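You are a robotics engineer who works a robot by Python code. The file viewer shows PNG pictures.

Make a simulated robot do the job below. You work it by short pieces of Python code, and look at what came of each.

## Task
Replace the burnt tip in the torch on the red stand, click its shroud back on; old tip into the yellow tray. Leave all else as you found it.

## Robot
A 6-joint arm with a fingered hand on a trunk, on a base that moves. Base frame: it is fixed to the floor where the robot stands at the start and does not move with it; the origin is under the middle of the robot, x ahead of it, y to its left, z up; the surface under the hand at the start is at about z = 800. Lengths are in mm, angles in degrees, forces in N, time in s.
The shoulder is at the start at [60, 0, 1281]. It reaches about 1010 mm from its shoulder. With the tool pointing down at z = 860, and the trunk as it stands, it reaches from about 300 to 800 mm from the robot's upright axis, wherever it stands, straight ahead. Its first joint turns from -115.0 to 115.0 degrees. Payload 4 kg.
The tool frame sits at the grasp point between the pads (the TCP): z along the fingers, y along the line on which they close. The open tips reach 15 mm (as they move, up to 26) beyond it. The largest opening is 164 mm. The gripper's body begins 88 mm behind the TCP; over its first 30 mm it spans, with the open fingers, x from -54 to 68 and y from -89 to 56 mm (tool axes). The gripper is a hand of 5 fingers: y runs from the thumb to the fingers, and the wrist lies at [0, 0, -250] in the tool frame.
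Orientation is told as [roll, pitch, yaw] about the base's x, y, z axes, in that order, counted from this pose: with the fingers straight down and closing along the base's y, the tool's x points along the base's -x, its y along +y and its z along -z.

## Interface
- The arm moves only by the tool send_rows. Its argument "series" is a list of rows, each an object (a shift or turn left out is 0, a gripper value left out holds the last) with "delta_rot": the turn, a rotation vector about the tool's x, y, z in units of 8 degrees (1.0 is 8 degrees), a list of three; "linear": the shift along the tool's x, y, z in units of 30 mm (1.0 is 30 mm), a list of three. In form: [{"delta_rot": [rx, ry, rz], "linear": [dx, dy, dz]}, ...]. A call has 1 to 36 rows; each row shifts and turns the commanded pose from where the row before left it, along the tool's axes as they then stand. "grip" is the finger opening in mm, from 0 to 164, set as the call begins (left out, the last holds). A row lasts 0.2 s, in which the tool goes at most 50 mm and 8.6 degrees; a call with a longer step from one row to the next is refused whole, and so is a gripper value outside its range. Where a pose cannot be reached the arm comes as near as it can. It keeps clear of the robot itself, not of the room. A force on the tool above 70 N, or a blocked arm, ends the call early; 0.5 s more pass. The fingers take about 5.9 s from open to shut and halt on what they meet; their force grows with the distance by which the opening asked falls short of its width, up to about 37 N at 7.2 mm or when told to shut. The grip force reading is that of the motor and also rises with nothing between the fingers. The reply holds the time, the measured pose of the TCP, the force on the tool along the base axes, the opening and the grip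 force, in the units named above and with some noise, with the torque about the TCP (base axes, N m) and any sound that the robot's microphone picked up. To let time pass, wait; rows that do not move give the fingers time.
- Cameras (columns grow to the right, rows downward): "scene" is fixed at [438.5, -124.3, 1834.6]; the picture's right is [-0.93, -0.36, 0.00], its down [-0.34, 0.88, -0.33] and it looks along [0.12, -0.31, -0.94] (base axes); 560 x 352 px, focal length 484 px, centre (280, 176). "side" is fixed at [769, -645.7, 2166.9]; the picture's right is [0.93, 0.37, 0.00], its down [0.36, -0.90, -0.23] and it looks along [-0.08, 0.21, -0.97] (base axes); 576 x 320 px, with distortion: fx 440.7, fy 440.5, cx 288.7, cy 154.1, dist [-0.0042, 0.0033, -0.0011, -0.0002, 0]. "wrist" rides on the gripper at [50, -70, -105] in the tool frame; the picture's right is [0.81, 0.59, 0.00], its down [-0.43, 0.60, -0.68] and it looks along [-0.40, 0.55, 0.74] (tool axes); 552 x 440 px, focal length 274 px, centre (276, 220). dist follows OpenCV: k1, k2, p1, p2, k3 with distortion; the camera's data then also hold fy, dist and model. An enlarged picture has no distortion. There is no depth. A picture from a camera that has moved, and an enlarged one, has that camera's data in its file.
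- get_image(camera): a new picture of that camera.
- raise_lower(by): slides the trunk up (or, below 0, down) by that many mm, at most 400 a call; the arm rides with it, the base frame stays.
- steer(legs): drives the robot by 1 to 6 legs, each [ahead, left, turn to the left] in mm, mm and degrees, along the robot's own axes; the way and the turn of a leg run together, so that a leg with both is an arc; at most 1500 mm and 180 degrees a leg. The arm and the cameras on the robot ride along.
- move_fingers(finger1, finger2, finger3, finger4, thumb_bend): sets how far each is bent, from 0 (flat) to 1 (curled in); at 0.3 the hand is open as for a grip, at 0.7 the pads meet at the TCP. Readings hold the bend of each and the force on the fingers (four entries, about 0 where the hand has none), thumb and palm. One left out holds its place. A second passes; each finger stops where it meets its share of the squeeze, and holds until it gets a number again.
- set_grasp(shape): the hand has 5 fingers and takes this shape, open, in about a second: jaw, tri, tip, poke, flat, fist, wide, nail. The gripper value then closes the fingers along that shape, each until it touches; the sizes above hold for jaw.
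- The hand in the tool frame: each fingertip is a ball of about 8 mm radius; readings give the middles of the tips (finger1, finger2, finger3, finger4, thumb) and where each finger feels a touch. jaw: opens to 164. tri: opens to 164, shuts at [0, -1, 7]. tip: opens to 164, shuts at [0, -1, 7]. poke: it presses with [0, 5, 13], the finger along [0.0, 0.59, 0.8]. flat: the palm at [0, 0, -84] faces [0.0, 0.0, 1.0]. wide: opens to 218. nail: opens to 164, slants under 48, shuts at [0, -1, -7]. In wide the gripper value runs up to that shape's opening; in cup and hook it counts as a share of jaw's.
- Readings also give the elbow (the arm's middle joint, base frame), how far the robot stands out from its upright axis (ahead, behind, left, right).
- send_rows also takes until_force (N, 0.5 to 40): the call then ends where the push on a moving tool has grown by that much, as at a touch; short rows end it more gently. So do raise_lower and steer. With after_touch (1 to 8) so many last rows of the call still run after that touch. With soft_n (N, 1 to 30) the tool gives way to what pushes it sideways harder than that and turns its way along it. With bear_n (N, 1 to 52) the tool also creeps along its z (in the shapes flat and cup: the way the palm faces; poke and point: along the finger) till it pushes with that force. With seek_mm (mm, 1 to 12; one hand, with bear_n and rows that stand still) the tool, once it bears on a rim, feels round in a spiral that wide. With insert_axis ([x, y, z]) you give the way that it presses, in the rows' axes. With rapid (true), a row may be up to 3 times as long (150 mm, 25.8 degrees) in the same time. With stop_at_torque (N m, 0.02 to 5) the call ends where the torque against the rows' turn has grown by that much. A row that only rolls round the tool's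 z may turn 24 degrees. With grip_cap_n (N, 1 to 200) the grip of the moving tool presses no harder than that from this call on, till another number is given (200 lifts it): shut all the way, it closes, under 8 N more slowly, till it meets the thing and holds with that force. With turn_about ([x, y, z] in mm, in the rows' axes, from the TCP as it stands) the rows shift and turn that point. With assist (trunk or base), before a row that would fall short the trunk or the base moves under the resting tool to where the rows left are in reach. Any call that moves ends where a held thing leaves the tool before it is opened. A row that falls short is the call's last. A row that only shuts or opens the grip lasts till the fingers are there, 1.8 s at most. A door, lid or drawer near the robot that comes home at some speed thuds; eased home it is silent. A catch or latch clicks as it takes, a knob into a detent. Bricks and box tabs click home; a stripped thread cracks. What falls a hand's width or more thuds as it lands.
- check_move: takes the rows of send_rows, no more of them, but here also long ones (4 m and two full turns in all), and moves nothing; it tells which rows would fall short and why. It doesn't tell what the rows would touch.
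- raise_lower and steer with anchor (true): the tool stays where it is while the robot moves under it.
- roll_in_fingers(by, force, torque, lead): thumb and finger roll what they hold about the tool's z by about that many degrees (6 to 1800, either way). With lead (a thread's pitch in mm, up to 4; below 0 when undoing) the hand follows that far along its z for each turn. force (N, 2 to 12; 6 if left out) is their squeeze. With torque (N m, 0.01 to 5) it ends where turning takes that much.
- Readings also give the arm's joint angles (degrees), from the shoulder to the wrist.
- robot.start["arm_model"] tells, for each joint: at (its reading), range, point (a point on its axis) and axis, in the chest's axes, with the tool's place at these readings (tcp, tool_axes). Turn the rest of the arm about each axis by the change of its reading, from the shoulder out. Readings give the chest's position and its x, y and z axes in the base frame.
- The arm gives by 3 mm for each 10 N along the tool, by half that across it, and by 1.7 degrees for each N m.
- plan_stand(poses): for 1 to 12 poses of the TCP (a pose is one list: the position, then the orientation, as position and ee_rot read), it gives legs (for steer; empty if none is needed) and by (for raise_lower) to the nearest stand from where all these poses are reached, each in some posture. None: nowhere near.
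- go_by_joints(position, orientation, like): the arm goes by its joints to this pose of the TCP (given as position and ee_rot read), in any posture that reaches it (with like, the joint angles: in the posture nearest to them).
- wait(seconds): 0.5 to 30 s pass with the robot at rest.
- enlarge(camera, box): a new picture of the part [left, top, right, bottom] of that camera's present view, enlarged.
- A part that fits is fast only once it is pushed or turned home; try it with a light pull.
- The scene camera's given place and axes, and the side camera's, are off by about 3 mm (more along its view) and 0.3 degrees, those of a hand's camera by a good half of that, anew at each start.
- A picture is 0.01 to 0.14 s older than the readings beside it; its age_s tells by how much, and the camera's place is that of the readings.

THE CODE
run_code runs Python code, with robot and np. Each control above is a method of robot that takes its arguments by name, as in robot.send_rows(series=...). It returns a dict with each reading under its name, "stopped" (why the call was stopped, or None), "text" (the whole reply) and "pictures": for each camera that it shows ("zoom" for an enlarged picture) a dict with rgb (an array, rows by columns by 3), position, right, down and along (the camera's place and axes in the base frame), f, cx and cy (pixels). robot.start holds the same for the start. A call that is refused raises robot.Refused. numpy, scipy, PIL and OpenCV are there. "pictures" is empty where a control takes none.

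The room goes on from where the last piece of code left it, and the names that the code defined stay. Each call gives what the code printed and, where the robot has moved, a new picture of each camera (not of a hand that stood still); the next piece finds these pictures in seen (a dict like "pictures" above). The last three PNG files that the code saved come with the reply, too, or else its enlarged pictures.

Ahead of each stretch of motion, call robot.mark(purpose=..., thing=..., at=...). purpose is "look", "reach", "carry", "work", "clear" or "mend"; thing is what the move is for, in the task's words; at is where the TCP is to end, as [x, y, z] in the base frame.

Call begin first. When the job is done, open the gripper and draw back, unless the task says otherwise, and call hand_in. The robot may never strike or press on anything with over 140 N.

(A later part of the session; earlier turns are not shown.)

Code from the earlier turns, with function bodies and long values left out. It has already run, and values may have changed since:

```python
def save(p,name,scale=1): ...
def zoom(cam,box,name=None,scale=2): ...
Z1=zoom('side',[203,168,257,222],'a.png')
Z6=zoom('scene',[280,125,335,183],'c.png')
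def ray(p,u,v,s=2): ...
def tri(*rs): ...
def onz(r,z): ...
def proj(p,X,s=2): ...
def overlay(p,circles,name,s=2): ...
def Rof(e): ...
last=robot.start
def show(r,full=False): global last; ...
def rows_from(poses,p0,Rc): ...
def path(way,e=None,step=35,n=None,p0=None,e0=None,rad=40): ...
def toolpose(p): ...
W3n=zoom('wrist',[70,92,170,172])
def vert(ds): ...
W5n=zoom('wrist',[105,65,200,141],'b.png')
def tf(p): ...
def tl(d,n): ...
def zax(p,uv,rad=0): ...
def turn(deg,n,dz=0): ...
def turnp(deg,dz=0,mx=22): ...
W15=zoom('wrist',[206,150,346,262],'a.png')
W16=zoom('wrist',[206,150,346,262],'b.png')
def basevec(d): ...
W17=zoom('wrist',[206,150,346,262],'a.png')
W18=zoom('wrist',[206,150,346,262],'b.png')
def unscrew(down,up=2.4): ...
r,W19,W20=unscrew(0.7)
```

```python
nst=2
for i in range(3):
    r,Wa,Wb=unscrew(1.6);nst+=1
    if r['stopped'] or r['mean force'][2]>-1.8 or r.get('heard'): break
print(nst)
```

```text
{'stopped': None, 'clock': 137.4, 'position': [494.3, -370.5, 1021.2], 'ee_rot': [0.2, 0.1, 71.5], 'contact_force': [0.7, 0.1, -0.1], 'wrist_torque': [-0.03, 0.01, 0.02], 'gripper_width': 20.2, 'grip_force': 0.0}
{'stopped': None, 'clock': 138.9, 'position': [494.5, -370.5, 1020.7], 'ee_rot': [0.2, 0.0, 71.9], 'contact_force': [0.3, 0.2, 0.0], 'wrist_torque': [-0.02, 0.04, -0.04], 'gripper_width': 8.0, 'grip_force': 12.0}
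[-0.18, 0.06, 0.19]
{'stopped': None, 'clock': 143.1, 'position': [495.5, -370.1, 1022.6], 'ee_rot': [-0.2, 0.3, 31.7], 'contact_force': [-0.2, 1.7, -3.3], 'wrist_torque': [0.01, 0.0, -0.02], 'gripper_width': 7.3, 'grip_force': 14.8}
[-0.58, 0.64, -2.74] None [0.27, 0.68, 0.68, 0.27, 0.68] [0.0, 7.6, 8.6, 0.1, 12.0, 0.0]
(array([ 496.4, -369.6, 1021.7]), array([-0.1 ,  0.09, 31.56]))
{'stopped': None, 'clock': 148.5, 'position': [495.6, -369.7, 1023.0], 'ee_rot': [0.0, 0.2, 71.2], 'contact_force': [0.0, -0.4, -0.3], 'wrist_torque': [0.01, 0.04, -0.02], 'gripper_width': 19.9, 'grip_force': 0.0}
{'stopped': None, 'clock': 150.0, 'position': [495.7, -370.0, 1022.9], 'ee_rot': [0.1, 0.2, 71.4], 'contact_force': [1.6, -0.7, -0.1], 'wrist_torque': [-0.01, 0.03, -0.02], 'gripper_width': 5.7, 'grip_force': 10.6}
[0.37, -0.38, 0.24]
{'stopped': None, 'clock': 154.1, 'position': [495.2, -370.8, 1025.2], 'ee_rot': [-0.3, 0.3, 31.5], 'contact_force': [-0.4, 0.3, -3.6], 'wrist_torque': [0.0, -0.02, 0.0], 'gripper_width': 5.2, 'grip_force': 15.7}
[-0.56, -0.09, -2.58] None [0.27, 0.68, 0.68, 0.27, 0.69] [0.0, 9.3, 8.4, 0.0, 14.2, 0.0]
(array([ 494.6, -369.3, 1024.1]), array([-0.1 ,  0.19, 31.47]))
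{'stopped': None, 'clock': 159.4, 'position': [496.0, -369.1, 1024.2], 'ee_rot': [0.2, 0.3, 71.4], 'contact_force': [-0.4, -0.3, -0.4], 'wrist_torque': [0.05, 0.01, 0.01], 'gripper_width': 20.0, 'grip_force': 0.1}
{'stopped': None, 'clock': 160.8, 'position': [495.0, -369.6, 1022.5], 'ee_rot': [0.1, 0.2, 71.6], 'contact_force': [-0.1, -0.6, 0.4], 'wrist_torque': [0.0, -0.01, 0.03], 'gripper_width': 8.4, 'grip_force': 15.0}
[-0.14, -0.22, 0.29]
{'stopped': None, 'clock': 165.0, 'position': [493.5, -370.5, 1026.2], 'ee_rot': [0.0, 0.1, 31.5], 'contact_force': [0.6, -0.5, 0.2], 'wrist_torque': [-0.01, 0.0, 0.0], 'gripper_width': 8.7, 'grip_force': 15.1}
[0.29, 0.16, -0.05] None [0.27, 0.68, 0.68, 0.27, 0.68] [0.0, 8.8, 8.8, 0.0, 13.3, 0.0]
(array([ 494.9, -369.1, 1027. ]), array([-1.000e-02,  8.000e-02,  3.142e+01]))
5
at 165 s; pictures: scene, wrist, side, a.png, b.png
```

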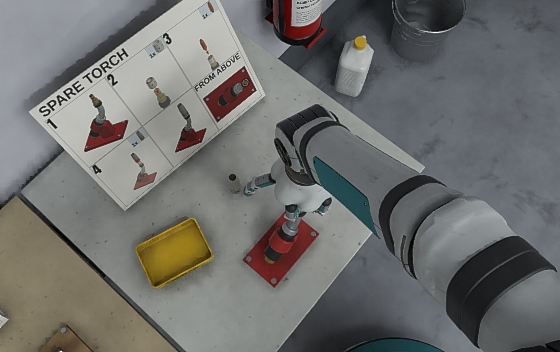

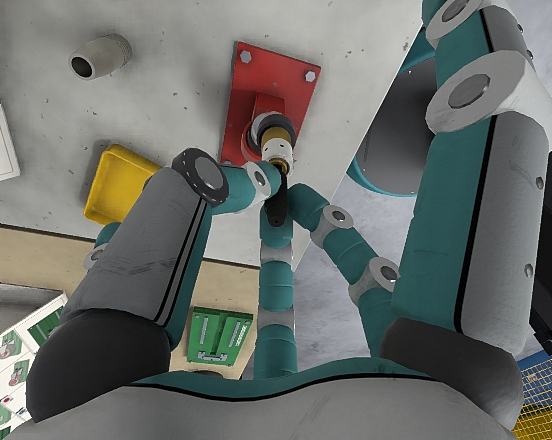

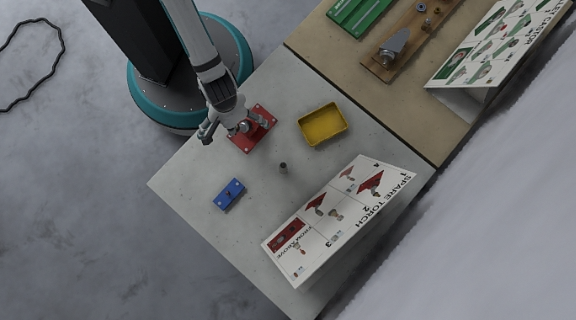

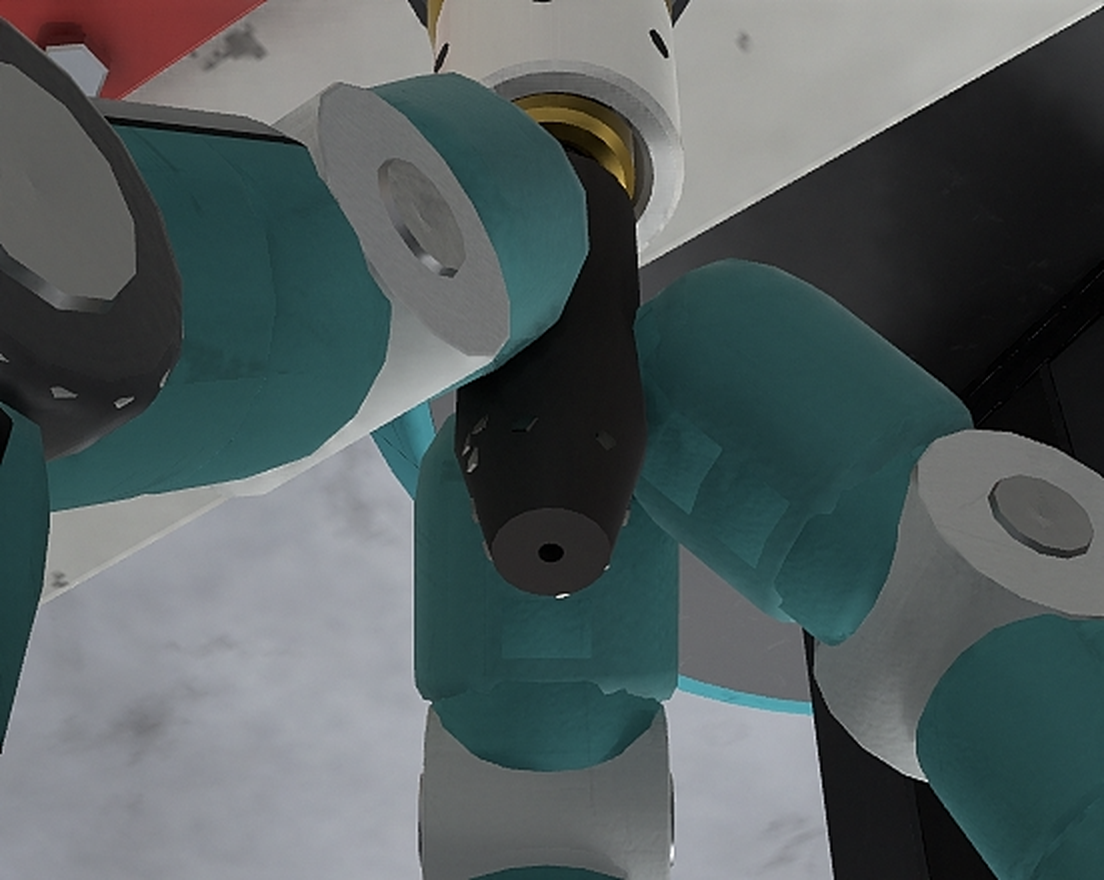

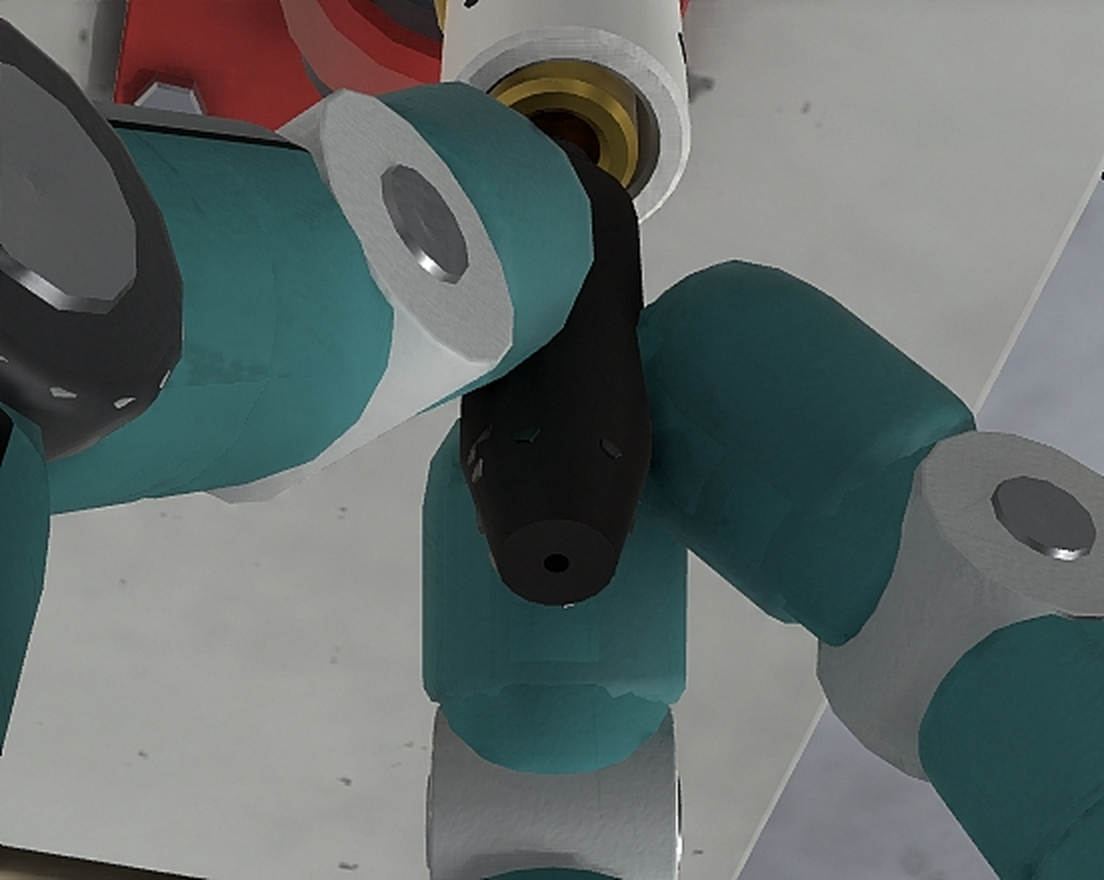

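```python
Wfree=Wb
robot.mark(purpose='carry',thing='burnt tip',at=[717,-220,838])
r=robot.send_rows(series=vert([3,5,5,5,4]),until_force=6);show(r,True)
W21=zoom('wrist',[206,120,346,232],'a.png');print(toolpose(W21))
```

```text
clock: 166.5
position: [494.8, -371.2, 1048.9]
ee_rot: [0.0, 0.2, 31.3]
contact_force: [0.1, -0.8, 0.3]
wrist_torque: [0.02, -0.01, 0.01]
gripper_width: 8.7
grip_force: 15.3
shape: tip
bend: [0.27, 0.68, 0.68, 0.27, 0.68]
finger forces: [0.0, 9.1, 9.3, 0.0, 13.2, 0.0]
fingertips: [[88.3, -28.9, 5.3], [7.4, 9.7, 6.5], [-7.2, 10.7, 6.0], [-88.8, -29.7, 5.1], [-0.1, -10.2, 6.3]]
touch: [-, [3.0, 5.9, 6.7], [-2.8, 5.9, 6.0], -, [0.6, -5.2, 6.4]]
joint angles: [40.4, 36.7, 0.0, 95.1, -0.1, 48.1, -161.7]
elbow: [245.5, -159.0, 1541.5]
joints allow a turn about the tool's z of: [330.0, -10.0]
trunk travel left (down, up): [-809.0, 181.0]
robot x, y, heading: [-1.6, 2.8, 0.1]
stands out: [598.0, 308.0, 308.0, 487.0]
chest position: [2.1, -1.3, 1279.3]
chest axes: [[1.0, 0.0, -0.0013], [0.0, 1.0, 0.0006], [0.0013, -0.0006, 1.0]]
(array([ 495.2, -369. , 1048.7]), array([ 0.000e+00, -3.000e-02,  3.135e+01]))
at 167 s; pictures: scene, wrist, side, a.png
```

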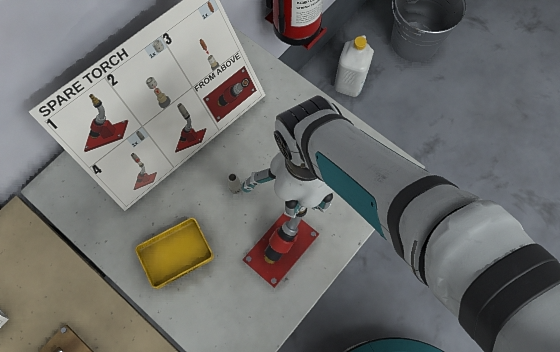

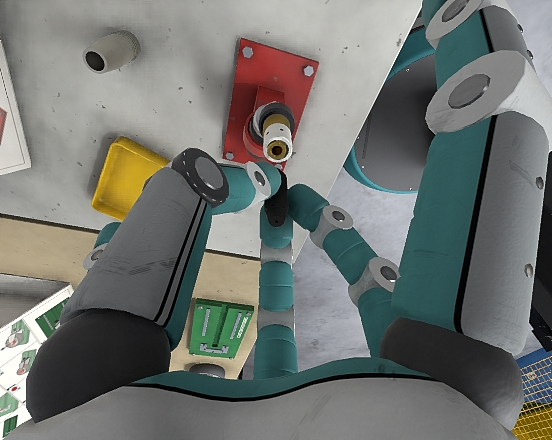

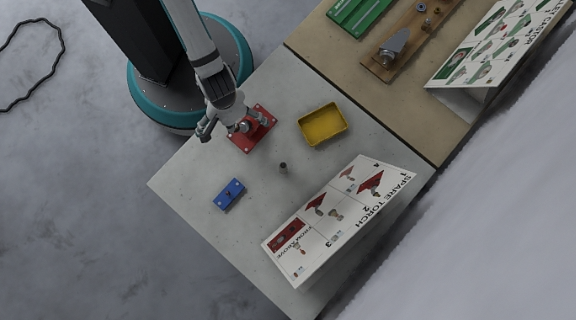

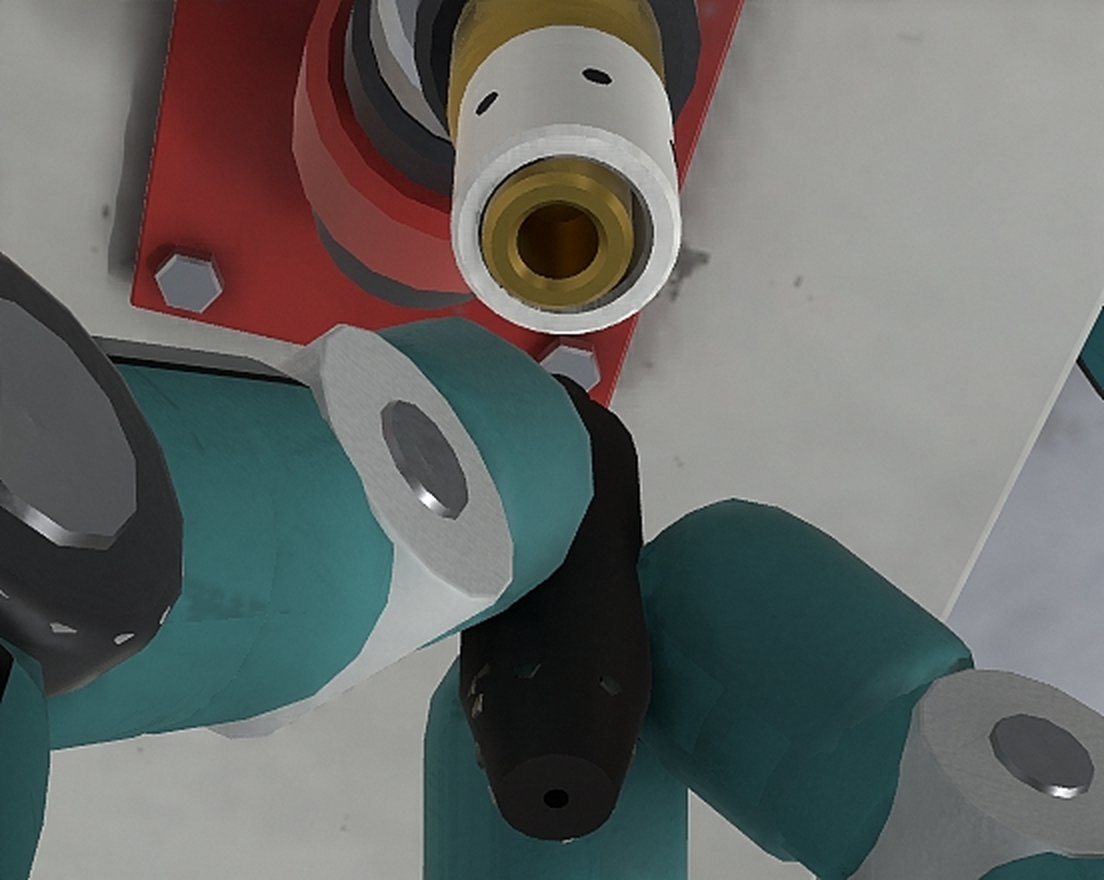

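```python
rows=path([[520,-352,1062],[716,-221,1040],[716,-221,850]],[0,0,-20],step=42,rad=90,p0=[495,-370,1048.8])
c=robot.check_move(series=rows);print(c['text'])
assert 'every row is in reach' in c['text']
r=robot.send_rows(series=rows);show(r)
assert not r['stopped']
r=robot.send_rows(series=vert([-4,-3,-2,-2,-1.5,-1.5,-1]),until_force=2.5);show(r,True)
W22=zoom('wrist',[206,120,346,232],'a.png');print(toolpose(W22))
```

```text
every row is in reach
fingertips at the last pose, as now bent (base frame): [[622.0, -217.0, 846.0], [713.0, -208.0, 845.0], [726.0, -212.0, 845.0], [790.0, -277.0, 847.0], [712.0, -229.0, 845.0]]
{'stopped': None, 'clock': 170.2, 'position': [716.1, -219.7, 850.5], 'ee_rot': [0.4, -0.4, -19.6], 'contact_force': [0.6, -0.2, 0.2], 'wrist_torque': [-0.02, 0.01, -0.01], 'gripper_width': 8.7, 'grip_force': 15.1}
clock: 171.8
position: [716.2, -219.6, 836.2]
ee_rot: [0.4, -0.4, -19.6]
contact_force: [0.3, -0.4, -1.0]
wrist_torque: [-0.02, -0.02, -0.02]
gripper_width: 8.7
grip_force: 15.3
shape: tip
bend: [0.27, 0.68, 0.68, 0.27, 0.68]
finger forces: [0.0, 8.8, 9.7, 0.0, 12.9, 0.0]
fingertips: [[88.3, -28.9, 5.3], [7.4, 9.7, 6.5], [-7.2, 10.7, 6.0], [-88.8, -29.7, 5.1], [-0.1, -10.2, 6.3]]
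touch: [-, [2.7, 5.6, 5.3], [-3.6, 6.5, 6.3], -, [0.2, -4.9, 5.9]]
joint angles: [18.6, 77.7, 0.0, 52.2, 0.4, 49.6, -89.2]
elbow: [397.0, -114.7, 1318.2]
joints allow a turn about the tool's z of: [260.0, -80.0]
trunk travel left (down, up): [-809.0, 181.0]
robot x, y, heading: [-1.6, 2.8, 0.1]
stands out: [803.0, 308.0, 308.0, 308.0]
chest position: [2.7, 1.2, 1281.1]
chest axes: [[1.0, 0.0, -0.0024], [0.0, 1.0, 0.0001], [0.0024, -0.0001, 1.0]]
(array([ 716.7, -218.4,  835.8]), array([  0.31,  -0.46, -19.75]))
at 172 s; pictures: scene, wrist, side, a.png
```

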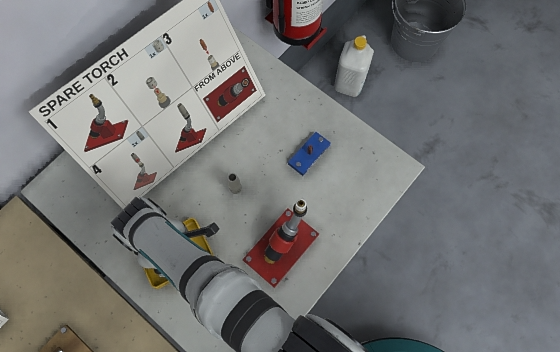

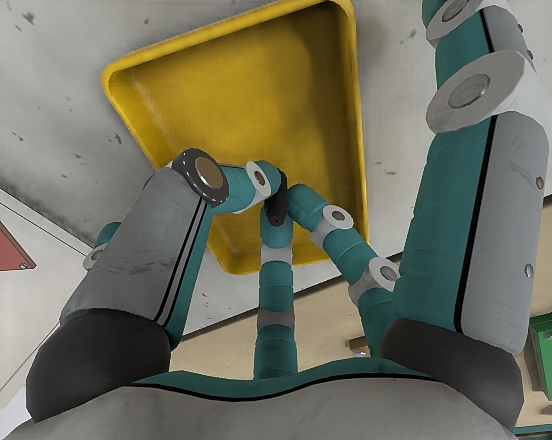

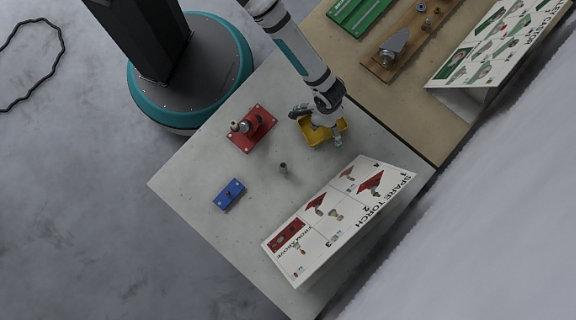

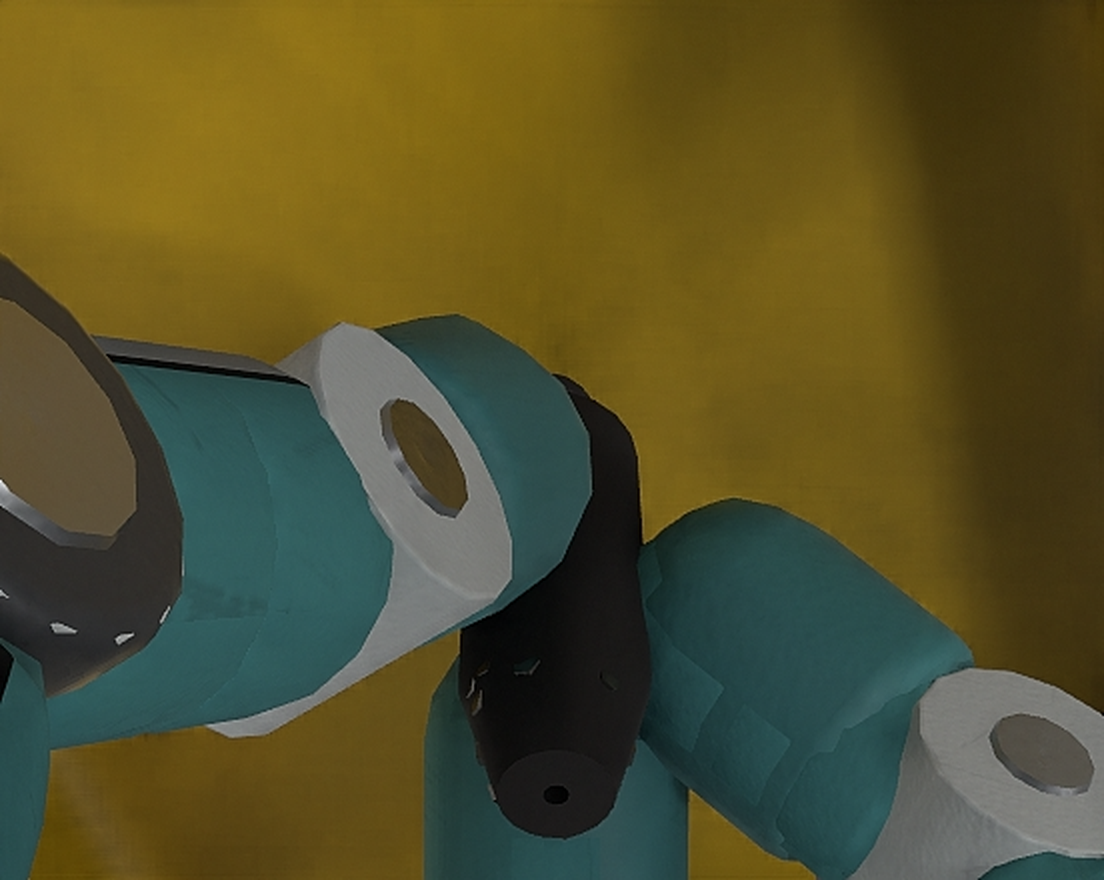

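```python
Z14=zoom('scene',[275,183,325,241]);Z15=zoom('side',[222,100,282,156])
robot.mark(purpose='clear',thing='burnt tip',at=[716,-220,836])
r=robot.send_rows(series=[{}],grip=32);show(r)
W23=zoom('wrist',[156,80,396,272],'b.png')
rows=path([[716,-220,1040],[527.8,-539.3,1040],[527.8,-539.3,874]],[0,0,0],step=45,rad=110)
c=robot.check_move(series=rows);print(c['text'],len(rows))
assert 'every row is in reach' in c['text']
robot.mark(purpose='reach',thing='spare tip',at=[528,-539,840])
r=robot.send_rows(series=rows);show(r,True)
W24=zoom('wrist',[206,105,346,217],'a.png');print(toolpose(W24))
Z16=zoom('scene',[125,205,225,300],'c.png')
```

```text
{'stopped': None, 'clock': 173.5, 'position': [716.1, -219.6, 836.5], 'ee_rot': [0.4, -0.4, -19.6], 'contact_force': [-0.5, 0.4, 0.3], 'wrist_torque': [0.03, 0.0, 0.01], 'gripper_width': 31.4, 'grip_force': 0.1}
every row is in reach
fingertips at the last pose, as now bent (base frame): [[417.0, -574.0, 886.0], [513.0, -520.0, 869.0], [541.0, -519.0, 869.0], [638.0, -575.0, 884.0], [527.0, -563.0, 869.0]] 23
clock: 178.6
position: [526.2, -537.4, 876.3]
ee_rot: [-0.3, 0.5, -0.5]
contact_force: [0.5, 0.0, -0.9]
wrist_torque: [0.03, 0.03, -0.02]
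gripper_width: 31.4
grip_force: 0.1
shape: tip
bend: [0.0, 0.62, 0.62, 0.0, 0.62]
finger forces: [0.1, 0.1, 0.0, 0.0, 0.0, 0.0]
fingertips: [[113.4, -36.8, -10.9], [13.5, 19.2, 6.7], [-14.0, 20.2, 7.7], [-113.3, -37.5, -10.4], [0.3, -23.6, 7.1]]
joint angles: [48.9, 77.5, 0.0, 46.2, -0.7, 56.3, -138.2]
elbow: [291.5, -263.7, 1318.7]
joints allow a turn about the tool's z of: [310.0, -30.0]
trunk travel left (down, up): [-809.0, 181.0]
robot x, y, heading: [-1.6, 2.8, 0.1]
stands out: [652.0, 308.0, 308.0, 634.0]
chest position: [2.0, -2.5, 1280.3]
chest axes: [[1.0, 0.0, -0.0016], [0.0, 1.0, 0.0014], [0.0016, -0.0014, 1.0]]
(array([ 526. , -537.4,  875.6]), array([-0.12,  0.4 , -0.41]))
at 179 s; pictures: scene, wrist, side, b.png, a.png, c.png
```

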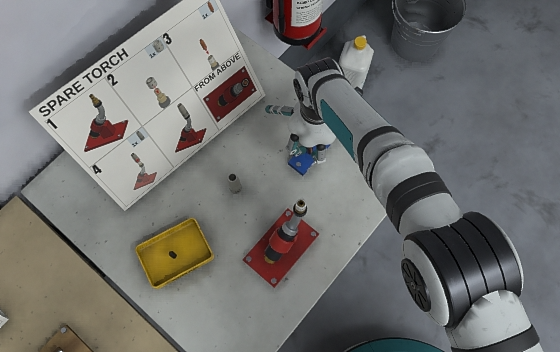

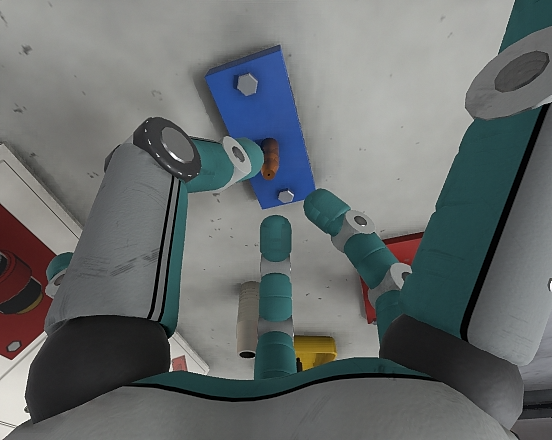

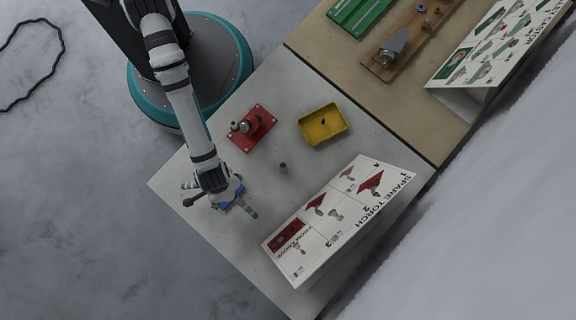

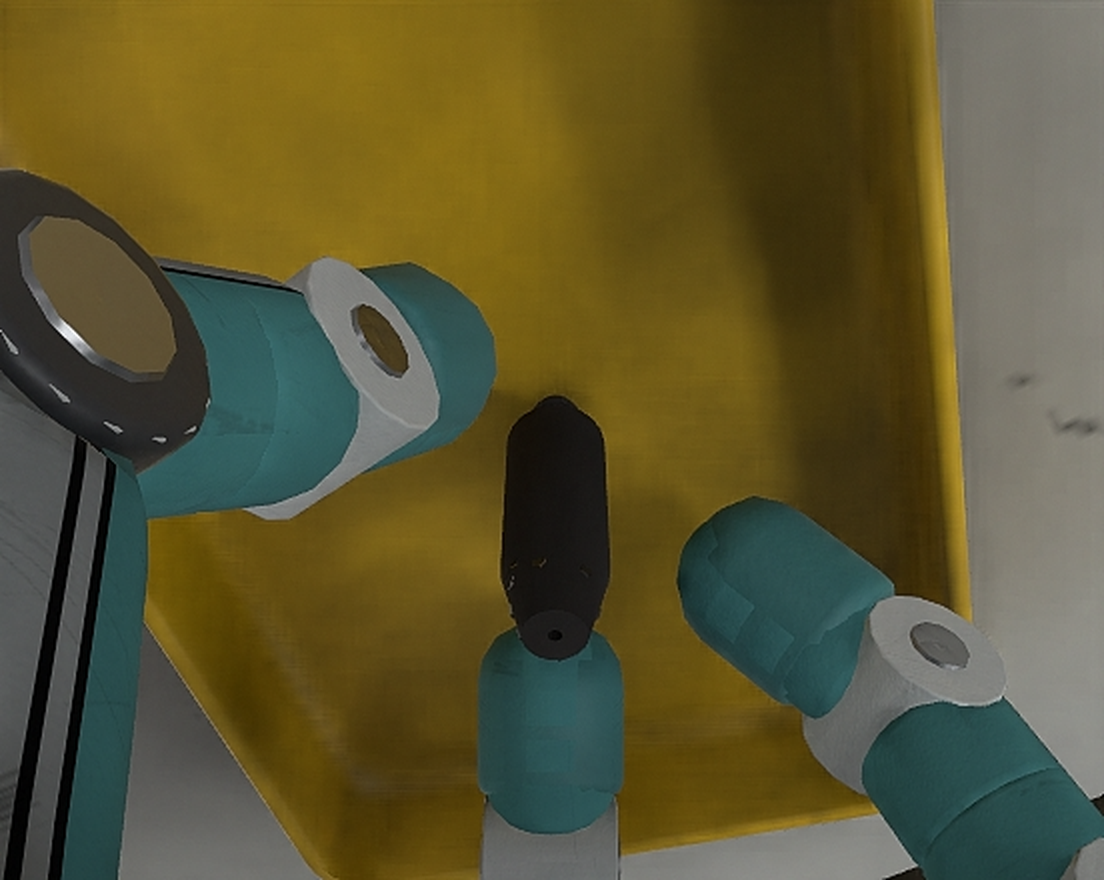

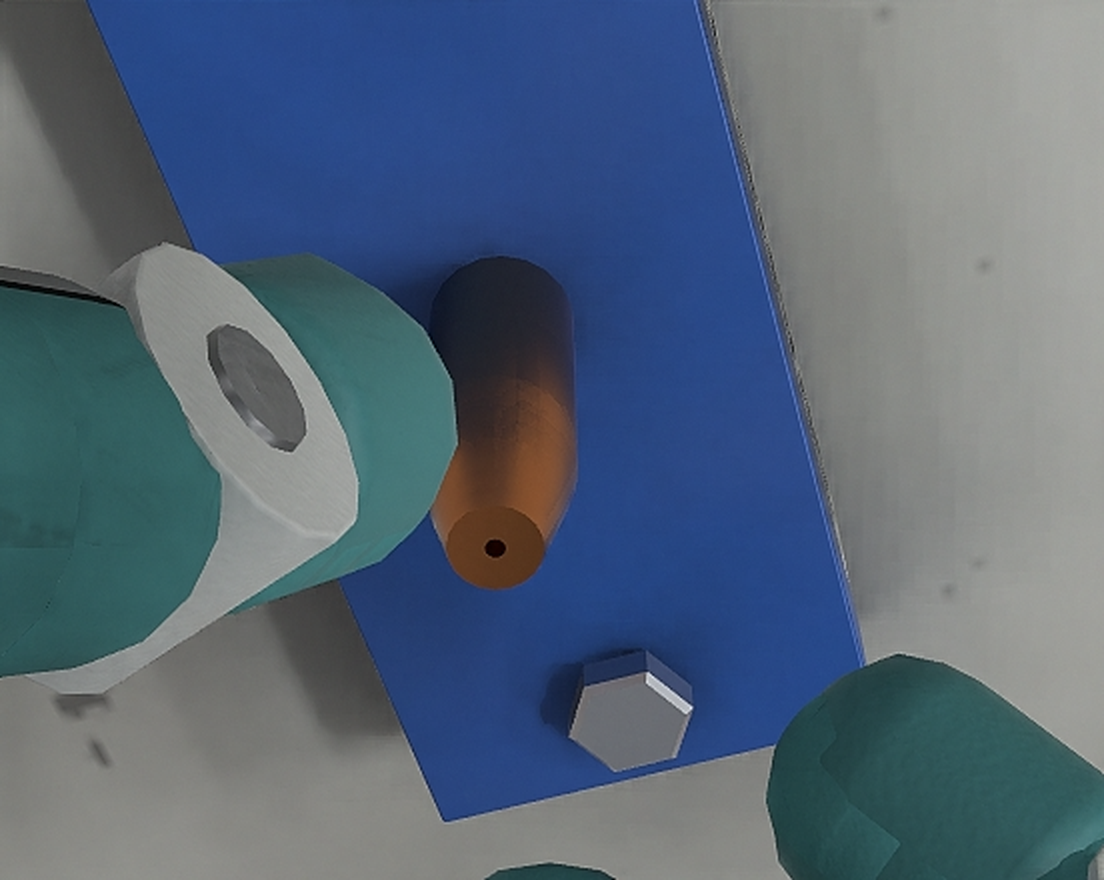

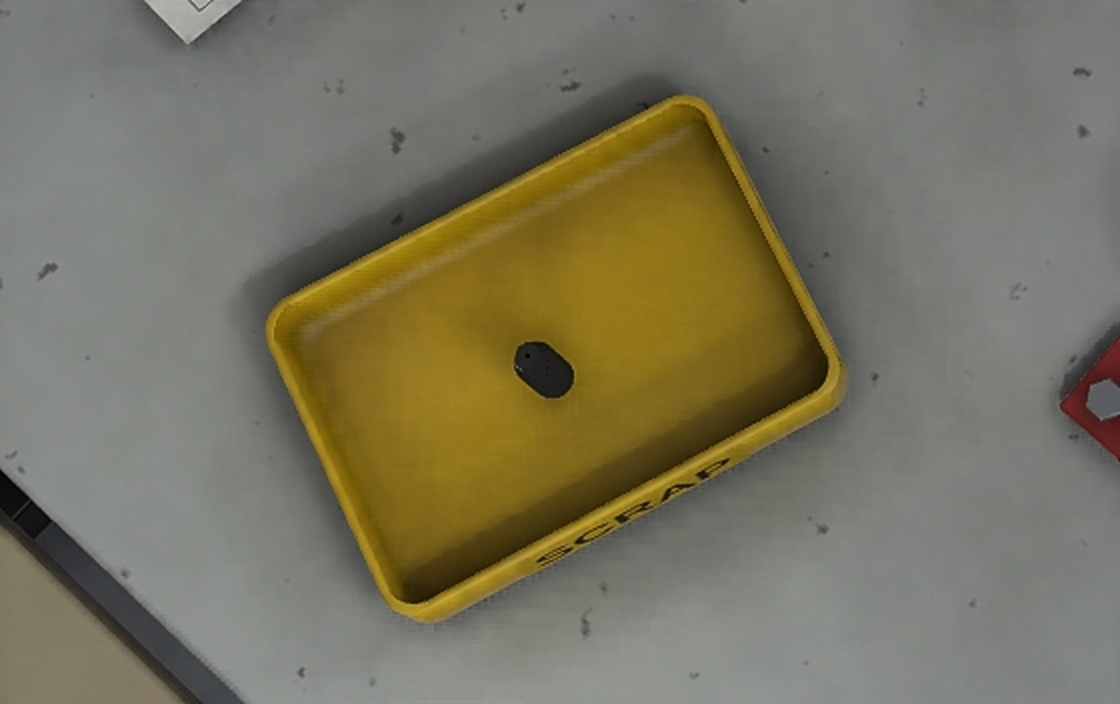

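```python
print('new tip',tri(ray(Z1,541.5,287),ray(Z6,596,260),ray(W5n,449.5,612.5),ray(W24,495,548)), tri(ray(W5n,449.5,612.5),ray(W24,495,548)))
save(W3n,'b.png')
for z in (22,23,24,26): print(onz(ray(tf(W24),495,548),z))
c=onz(ray(tf(W24),495,548),23.5)
overlay(tf(W24),[(c,3.6),(c+[0,0,9],6),(c+[0,0,34],6)],'a.png')
```

```text
new tip (array([ 528.1, -540. ,  850.4]), [1.0, 1.0, 0.7, 1.3]) (array([ 529. , -540.8,  849.8]), [0.1, 0.1])
[-1.8 -5.2 22. ]
[-2.2 -4.7 23. ]
[-2.6 -4.2 24. ]
[-3.5 -3.2 26. ]
at 179 s; pictures: b.png, a.png
```

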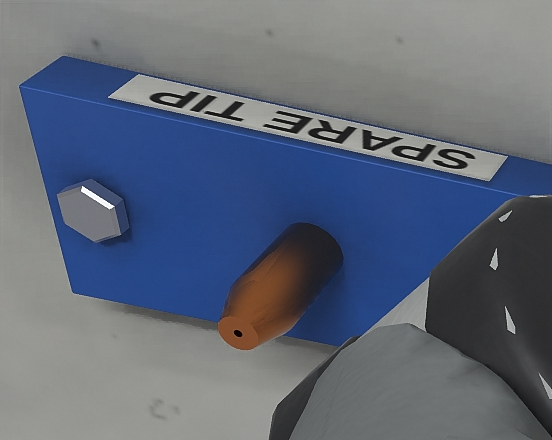

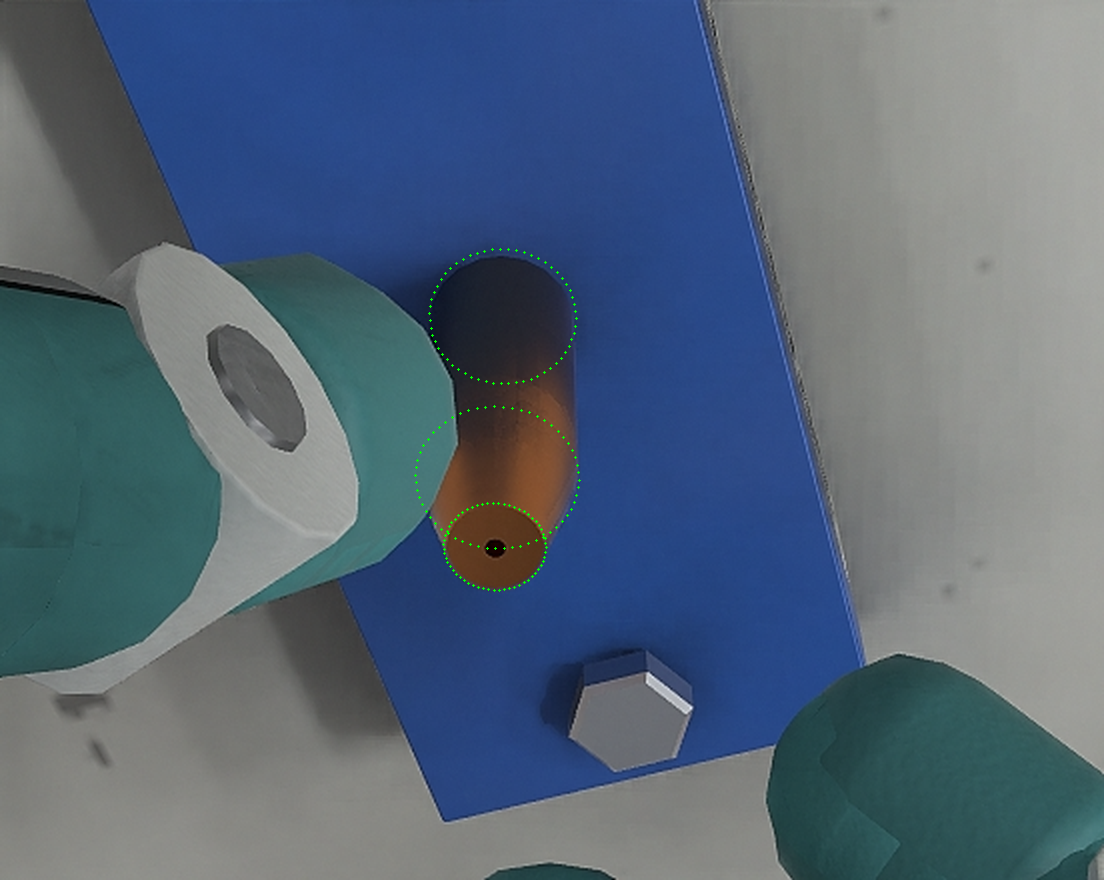

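```python
p0=np.array([526.1,-537.4,875.9]);e0=[-0.2,0.45,-0.45]
tw=p0+Rof(e0)@np.array([-3.5,-3.2,26]);tgt=tw-Rof([0,0,-0.45])@np.array([-0.3,-0.7,-12.5]);print(tw,tgt)
r=robot.send_rows(series=path([tgt],[0,0,-0.45],p0=p0,e0=e0,n=5),grip=21);show(r)
W25=zoom('wrist',[206,150,346,262],'a.png');print(toolpose(W25))
```

```text
[ 529.36983283 -540.71652067  849.88464138] [ 529.07533981 -540.01418609  837.38464138]
{'stopped': None, 'clock': 180.0, 'position': [531.0, -541.6, 837.3], 'ee_rot': [-0.1, 0.2, 0.2], 'contact_force': [0.0, -0.1, -0.5], 'wrist_torque': [0.01, 0.03, 0.0], 'gripper_width': 20.4, 'grip_force': 0.0}
(array([ 529.9, -539.8,  837.7]), array([-0.02,  0.06,  0.06]))
at 180 s; pictures: scene, wrist, side, a.png
```

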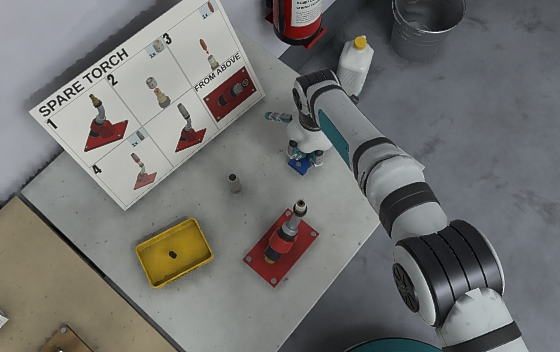

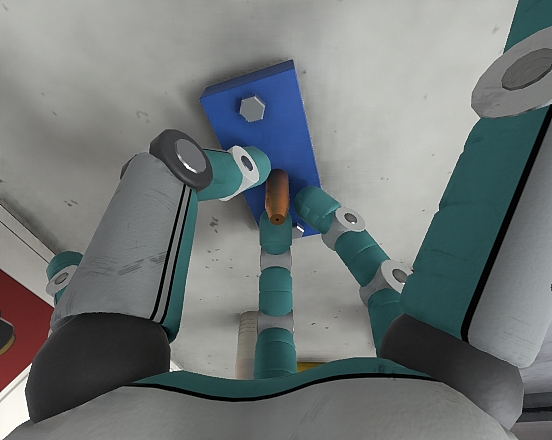

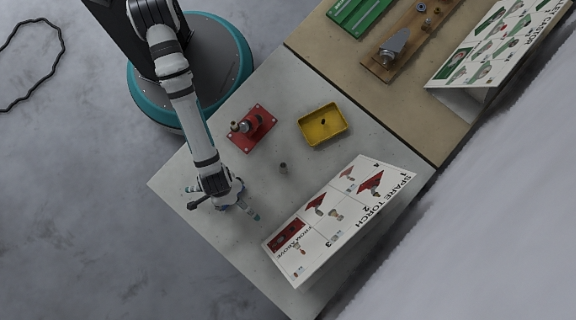

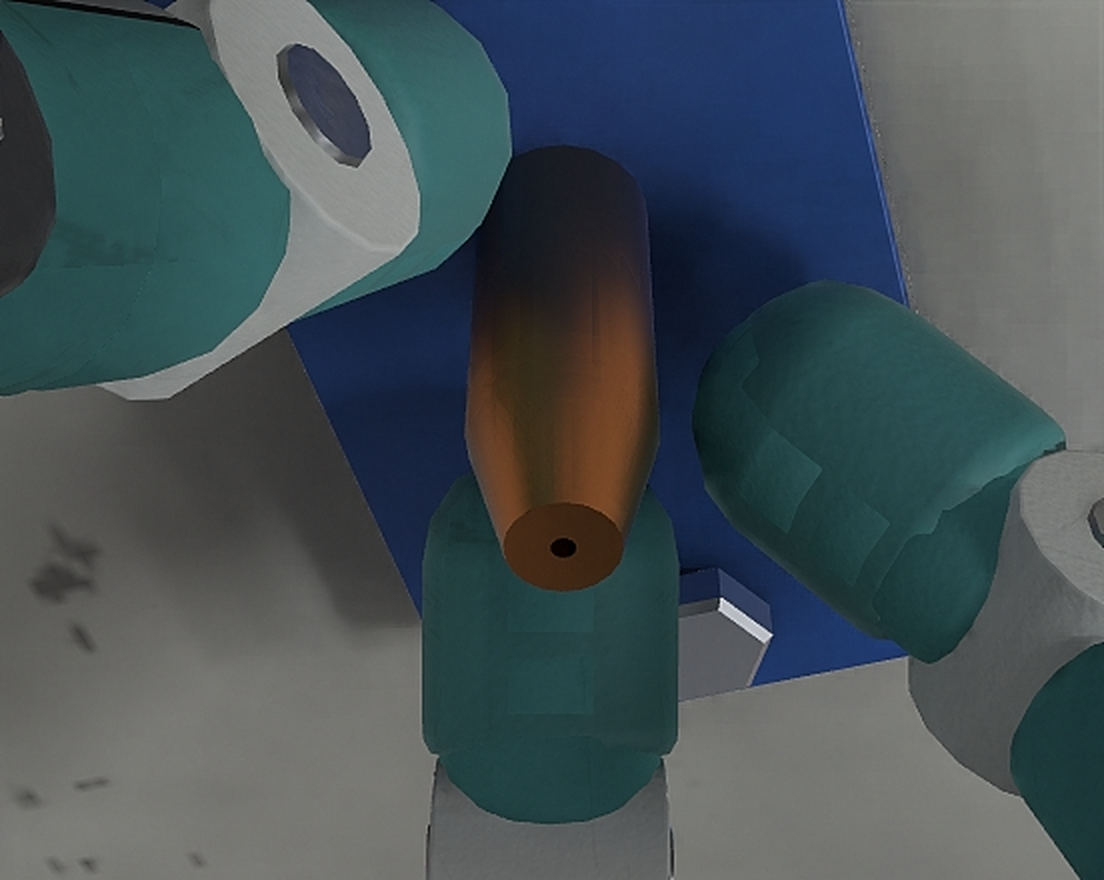

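```python
r=robot.send_rows(series=[{'linear':[1.1/30,-0.2/30,0]}]+[{}]*6,grip=0,grip_cap_n=15);show(r,True)
W26=zoom('wrist',[206,150,346,262],'a.png');print(toolpose(W26))
```

```text
clock: 181.9
position: [529.4, -540.5, 837.0]
ee_rot: [-0.1, 0.2, 0.2]
contact_force: [0.2, 0.5, 0.4]
mean force: [0.02, 0.25, 0.26]
wrist_torque: [-0.02, 0.01, -0.02]
gripper_width: 6.9
grip_force: 14.8
shape: tip
bend: [0.22, 0.69, 0.68, 0.22, 0.68]
finger forces: [0.0, 7.9, 9.7, 0.0, 13.7, 0.0]
fingertips: [[95.1, -30.4, 1.9], [7.1, 8.8, 6.1], [-6.2, 8.4, 7.0], [-94.8, -31.0, 2.6], [0.1, -11.2, 6.5]]
touch: [-, [4.1, 5.4, 5.9], [-3.2, 4.3, 6.7], -, [0.2, -6.6, 5.3]]
joint angles: [49.1, 84.0, 0.0, 39.3, -0.1, 56.5, -139.1]
elbow: [290.7, -269.6, 1277.8]
joints allow a turn about the tool's z of: [310.0, -30.0]
trunk travel left (down, up): [-809.0, 181.0]
robot x, y, heading: [-1.6, 2.8, 0.1]
stands out: [636.0, 308.0, 308.0, 638.0]
chest position: [2.0, -2.5, 1280.3]
chest axes: [[1.0, 0.0, -0.0016], [0.0, 1.0, 0.0014], [0.0016, -0.0014, 1.0]]
(array([ 528.6, -540.4,  836.9]), array([ 0.01, -0.03,  0.11]))
at 182 s; pictures: scene, wrist, side, a.png
```

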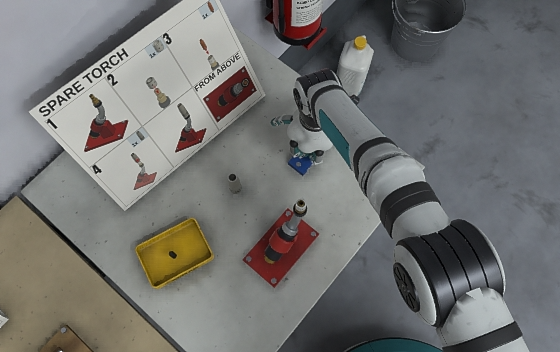

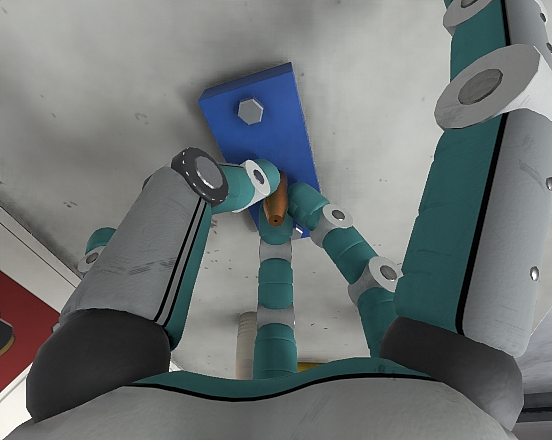

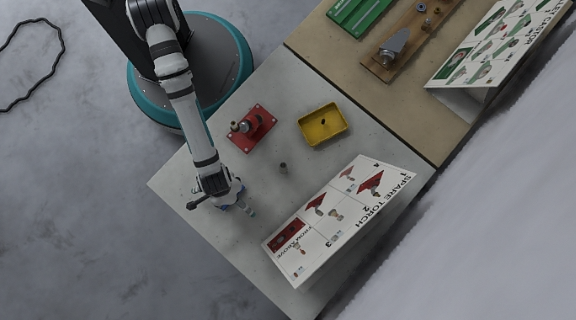

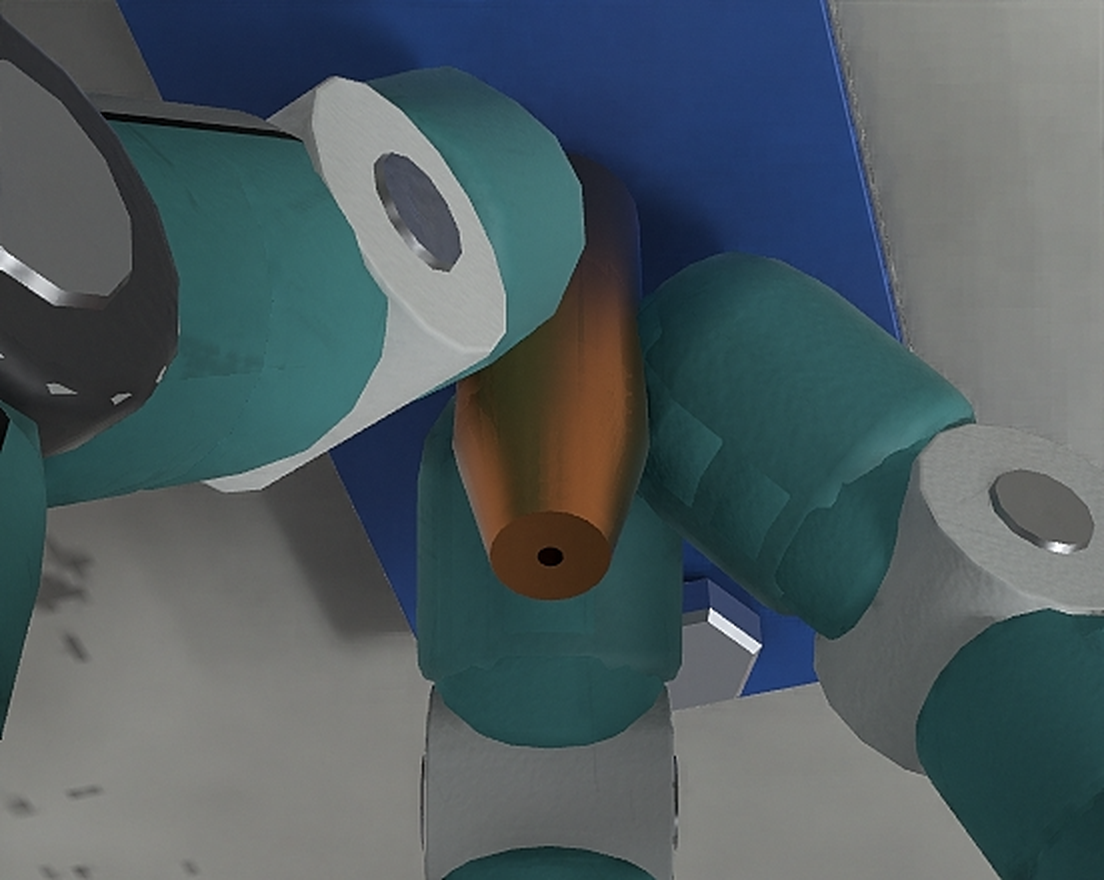

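```python
robot.mark(purpose='carry',thing='spare tip',at=[495,-370,1024])
r=robot.send_rows(series=vert([2,3,4,5]),until_force=6);show(r);print(r.get('heard'))
W27=zoom('wrist',[206,120,346,232],'b.png')
if 'stopped in row' not in r['text'] and not r['stopped']:
    rows=path([[529,-540.4,1060],[495,-369.8,1060],[495,-369.8,1046]],[0,0,31.4],step=40,rad=70,p0=[529,-540.4,851],e0=[0,0.1,0.15])
    c=robot.check_move(series=rows);print(c['text'],len(rows))
    assert 'every row is in reach' in c['text']
    r=robot.send_rows(series=rows);show(r,True)
    W28=zoom('wrist',[206,120,346,232],'a.png');print(toolpose(W28))
```

```text
{'stopped': None, 'clock': 183.2, 'position': [528.1, -543.1, 851.2], 'ee_rot': [-0.1, 0.2, 0.2], 'contact_force': [0.6, -0.9, -0.3], 'wrist_torque': [0.03, -0.03, 0.0], 'gripper_width': 6.9, 'grip_force': 14.8}
None
every row is in reach
fingertips at the last pose, as now bent (base frame): [[434.0, -441.0, 1041.0], [484.0, -367.0, 1040.0], [496.0, -359.0, 1039.0], [586.0, -349.0, 1042.0], [501.0, -380.0, 1040.0]] 14
clock: 186.4
position: [495.3, -371.6, 1045.6]
ee_rot: [0.1, -0.1, 31.4]
contact_force: [0.0, 0.3, 0.0]
wrist_torque: [0.0, 0.02, -0.01]
gripper_width: 6.9
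grip_force: 15.3
shape: tip
bend: [0.27, 0.69, 0.68, 0.27, 0.68]
finger forces: [0.1, 7.7, 9.8, 0.0, 13.8, 0.1]
fingertips: [[88.7, -28.7, 4.7], [7.1, 8.8, 6.1], [-6.2, 8.4, 7.0], [-89.3, -28.8, 4.9], [0.1, -11.2, 6.5]]
touch: [-, [3.9, 5.4, 5.5], [-3.6, 4.1, 7.1], -, [0.4, -6.5, 6.4]]
joint angles: [40.6, 37.1, 0.0, 95.0, 0.3, 47.9, -162.2]
elbow: [246.1, -160.9, 1537.9]
joints allow a turn about the tool's z of: [330.0, -10.0]
trunk travel left (down, up): [-809.0, 181.0]
robot x, y, heading: [-1.6, 2.8, 0.1]
stands out: [597.0, 308.0, 308.0, 488.0]
chest position: [2.0, -1.0, 1280.9]
chest axes: [[1.0, 0.0, -0.0014], [0.0, 1.0, 0.0007], [0.0014, -0.0007, 1.0]]
(array([ 493.8, -371. , 1045.4]), array([ 0.16, -0.17, 31.39]))
at 186 s; pictures: scene, wrist, side, b.png, a.png
```

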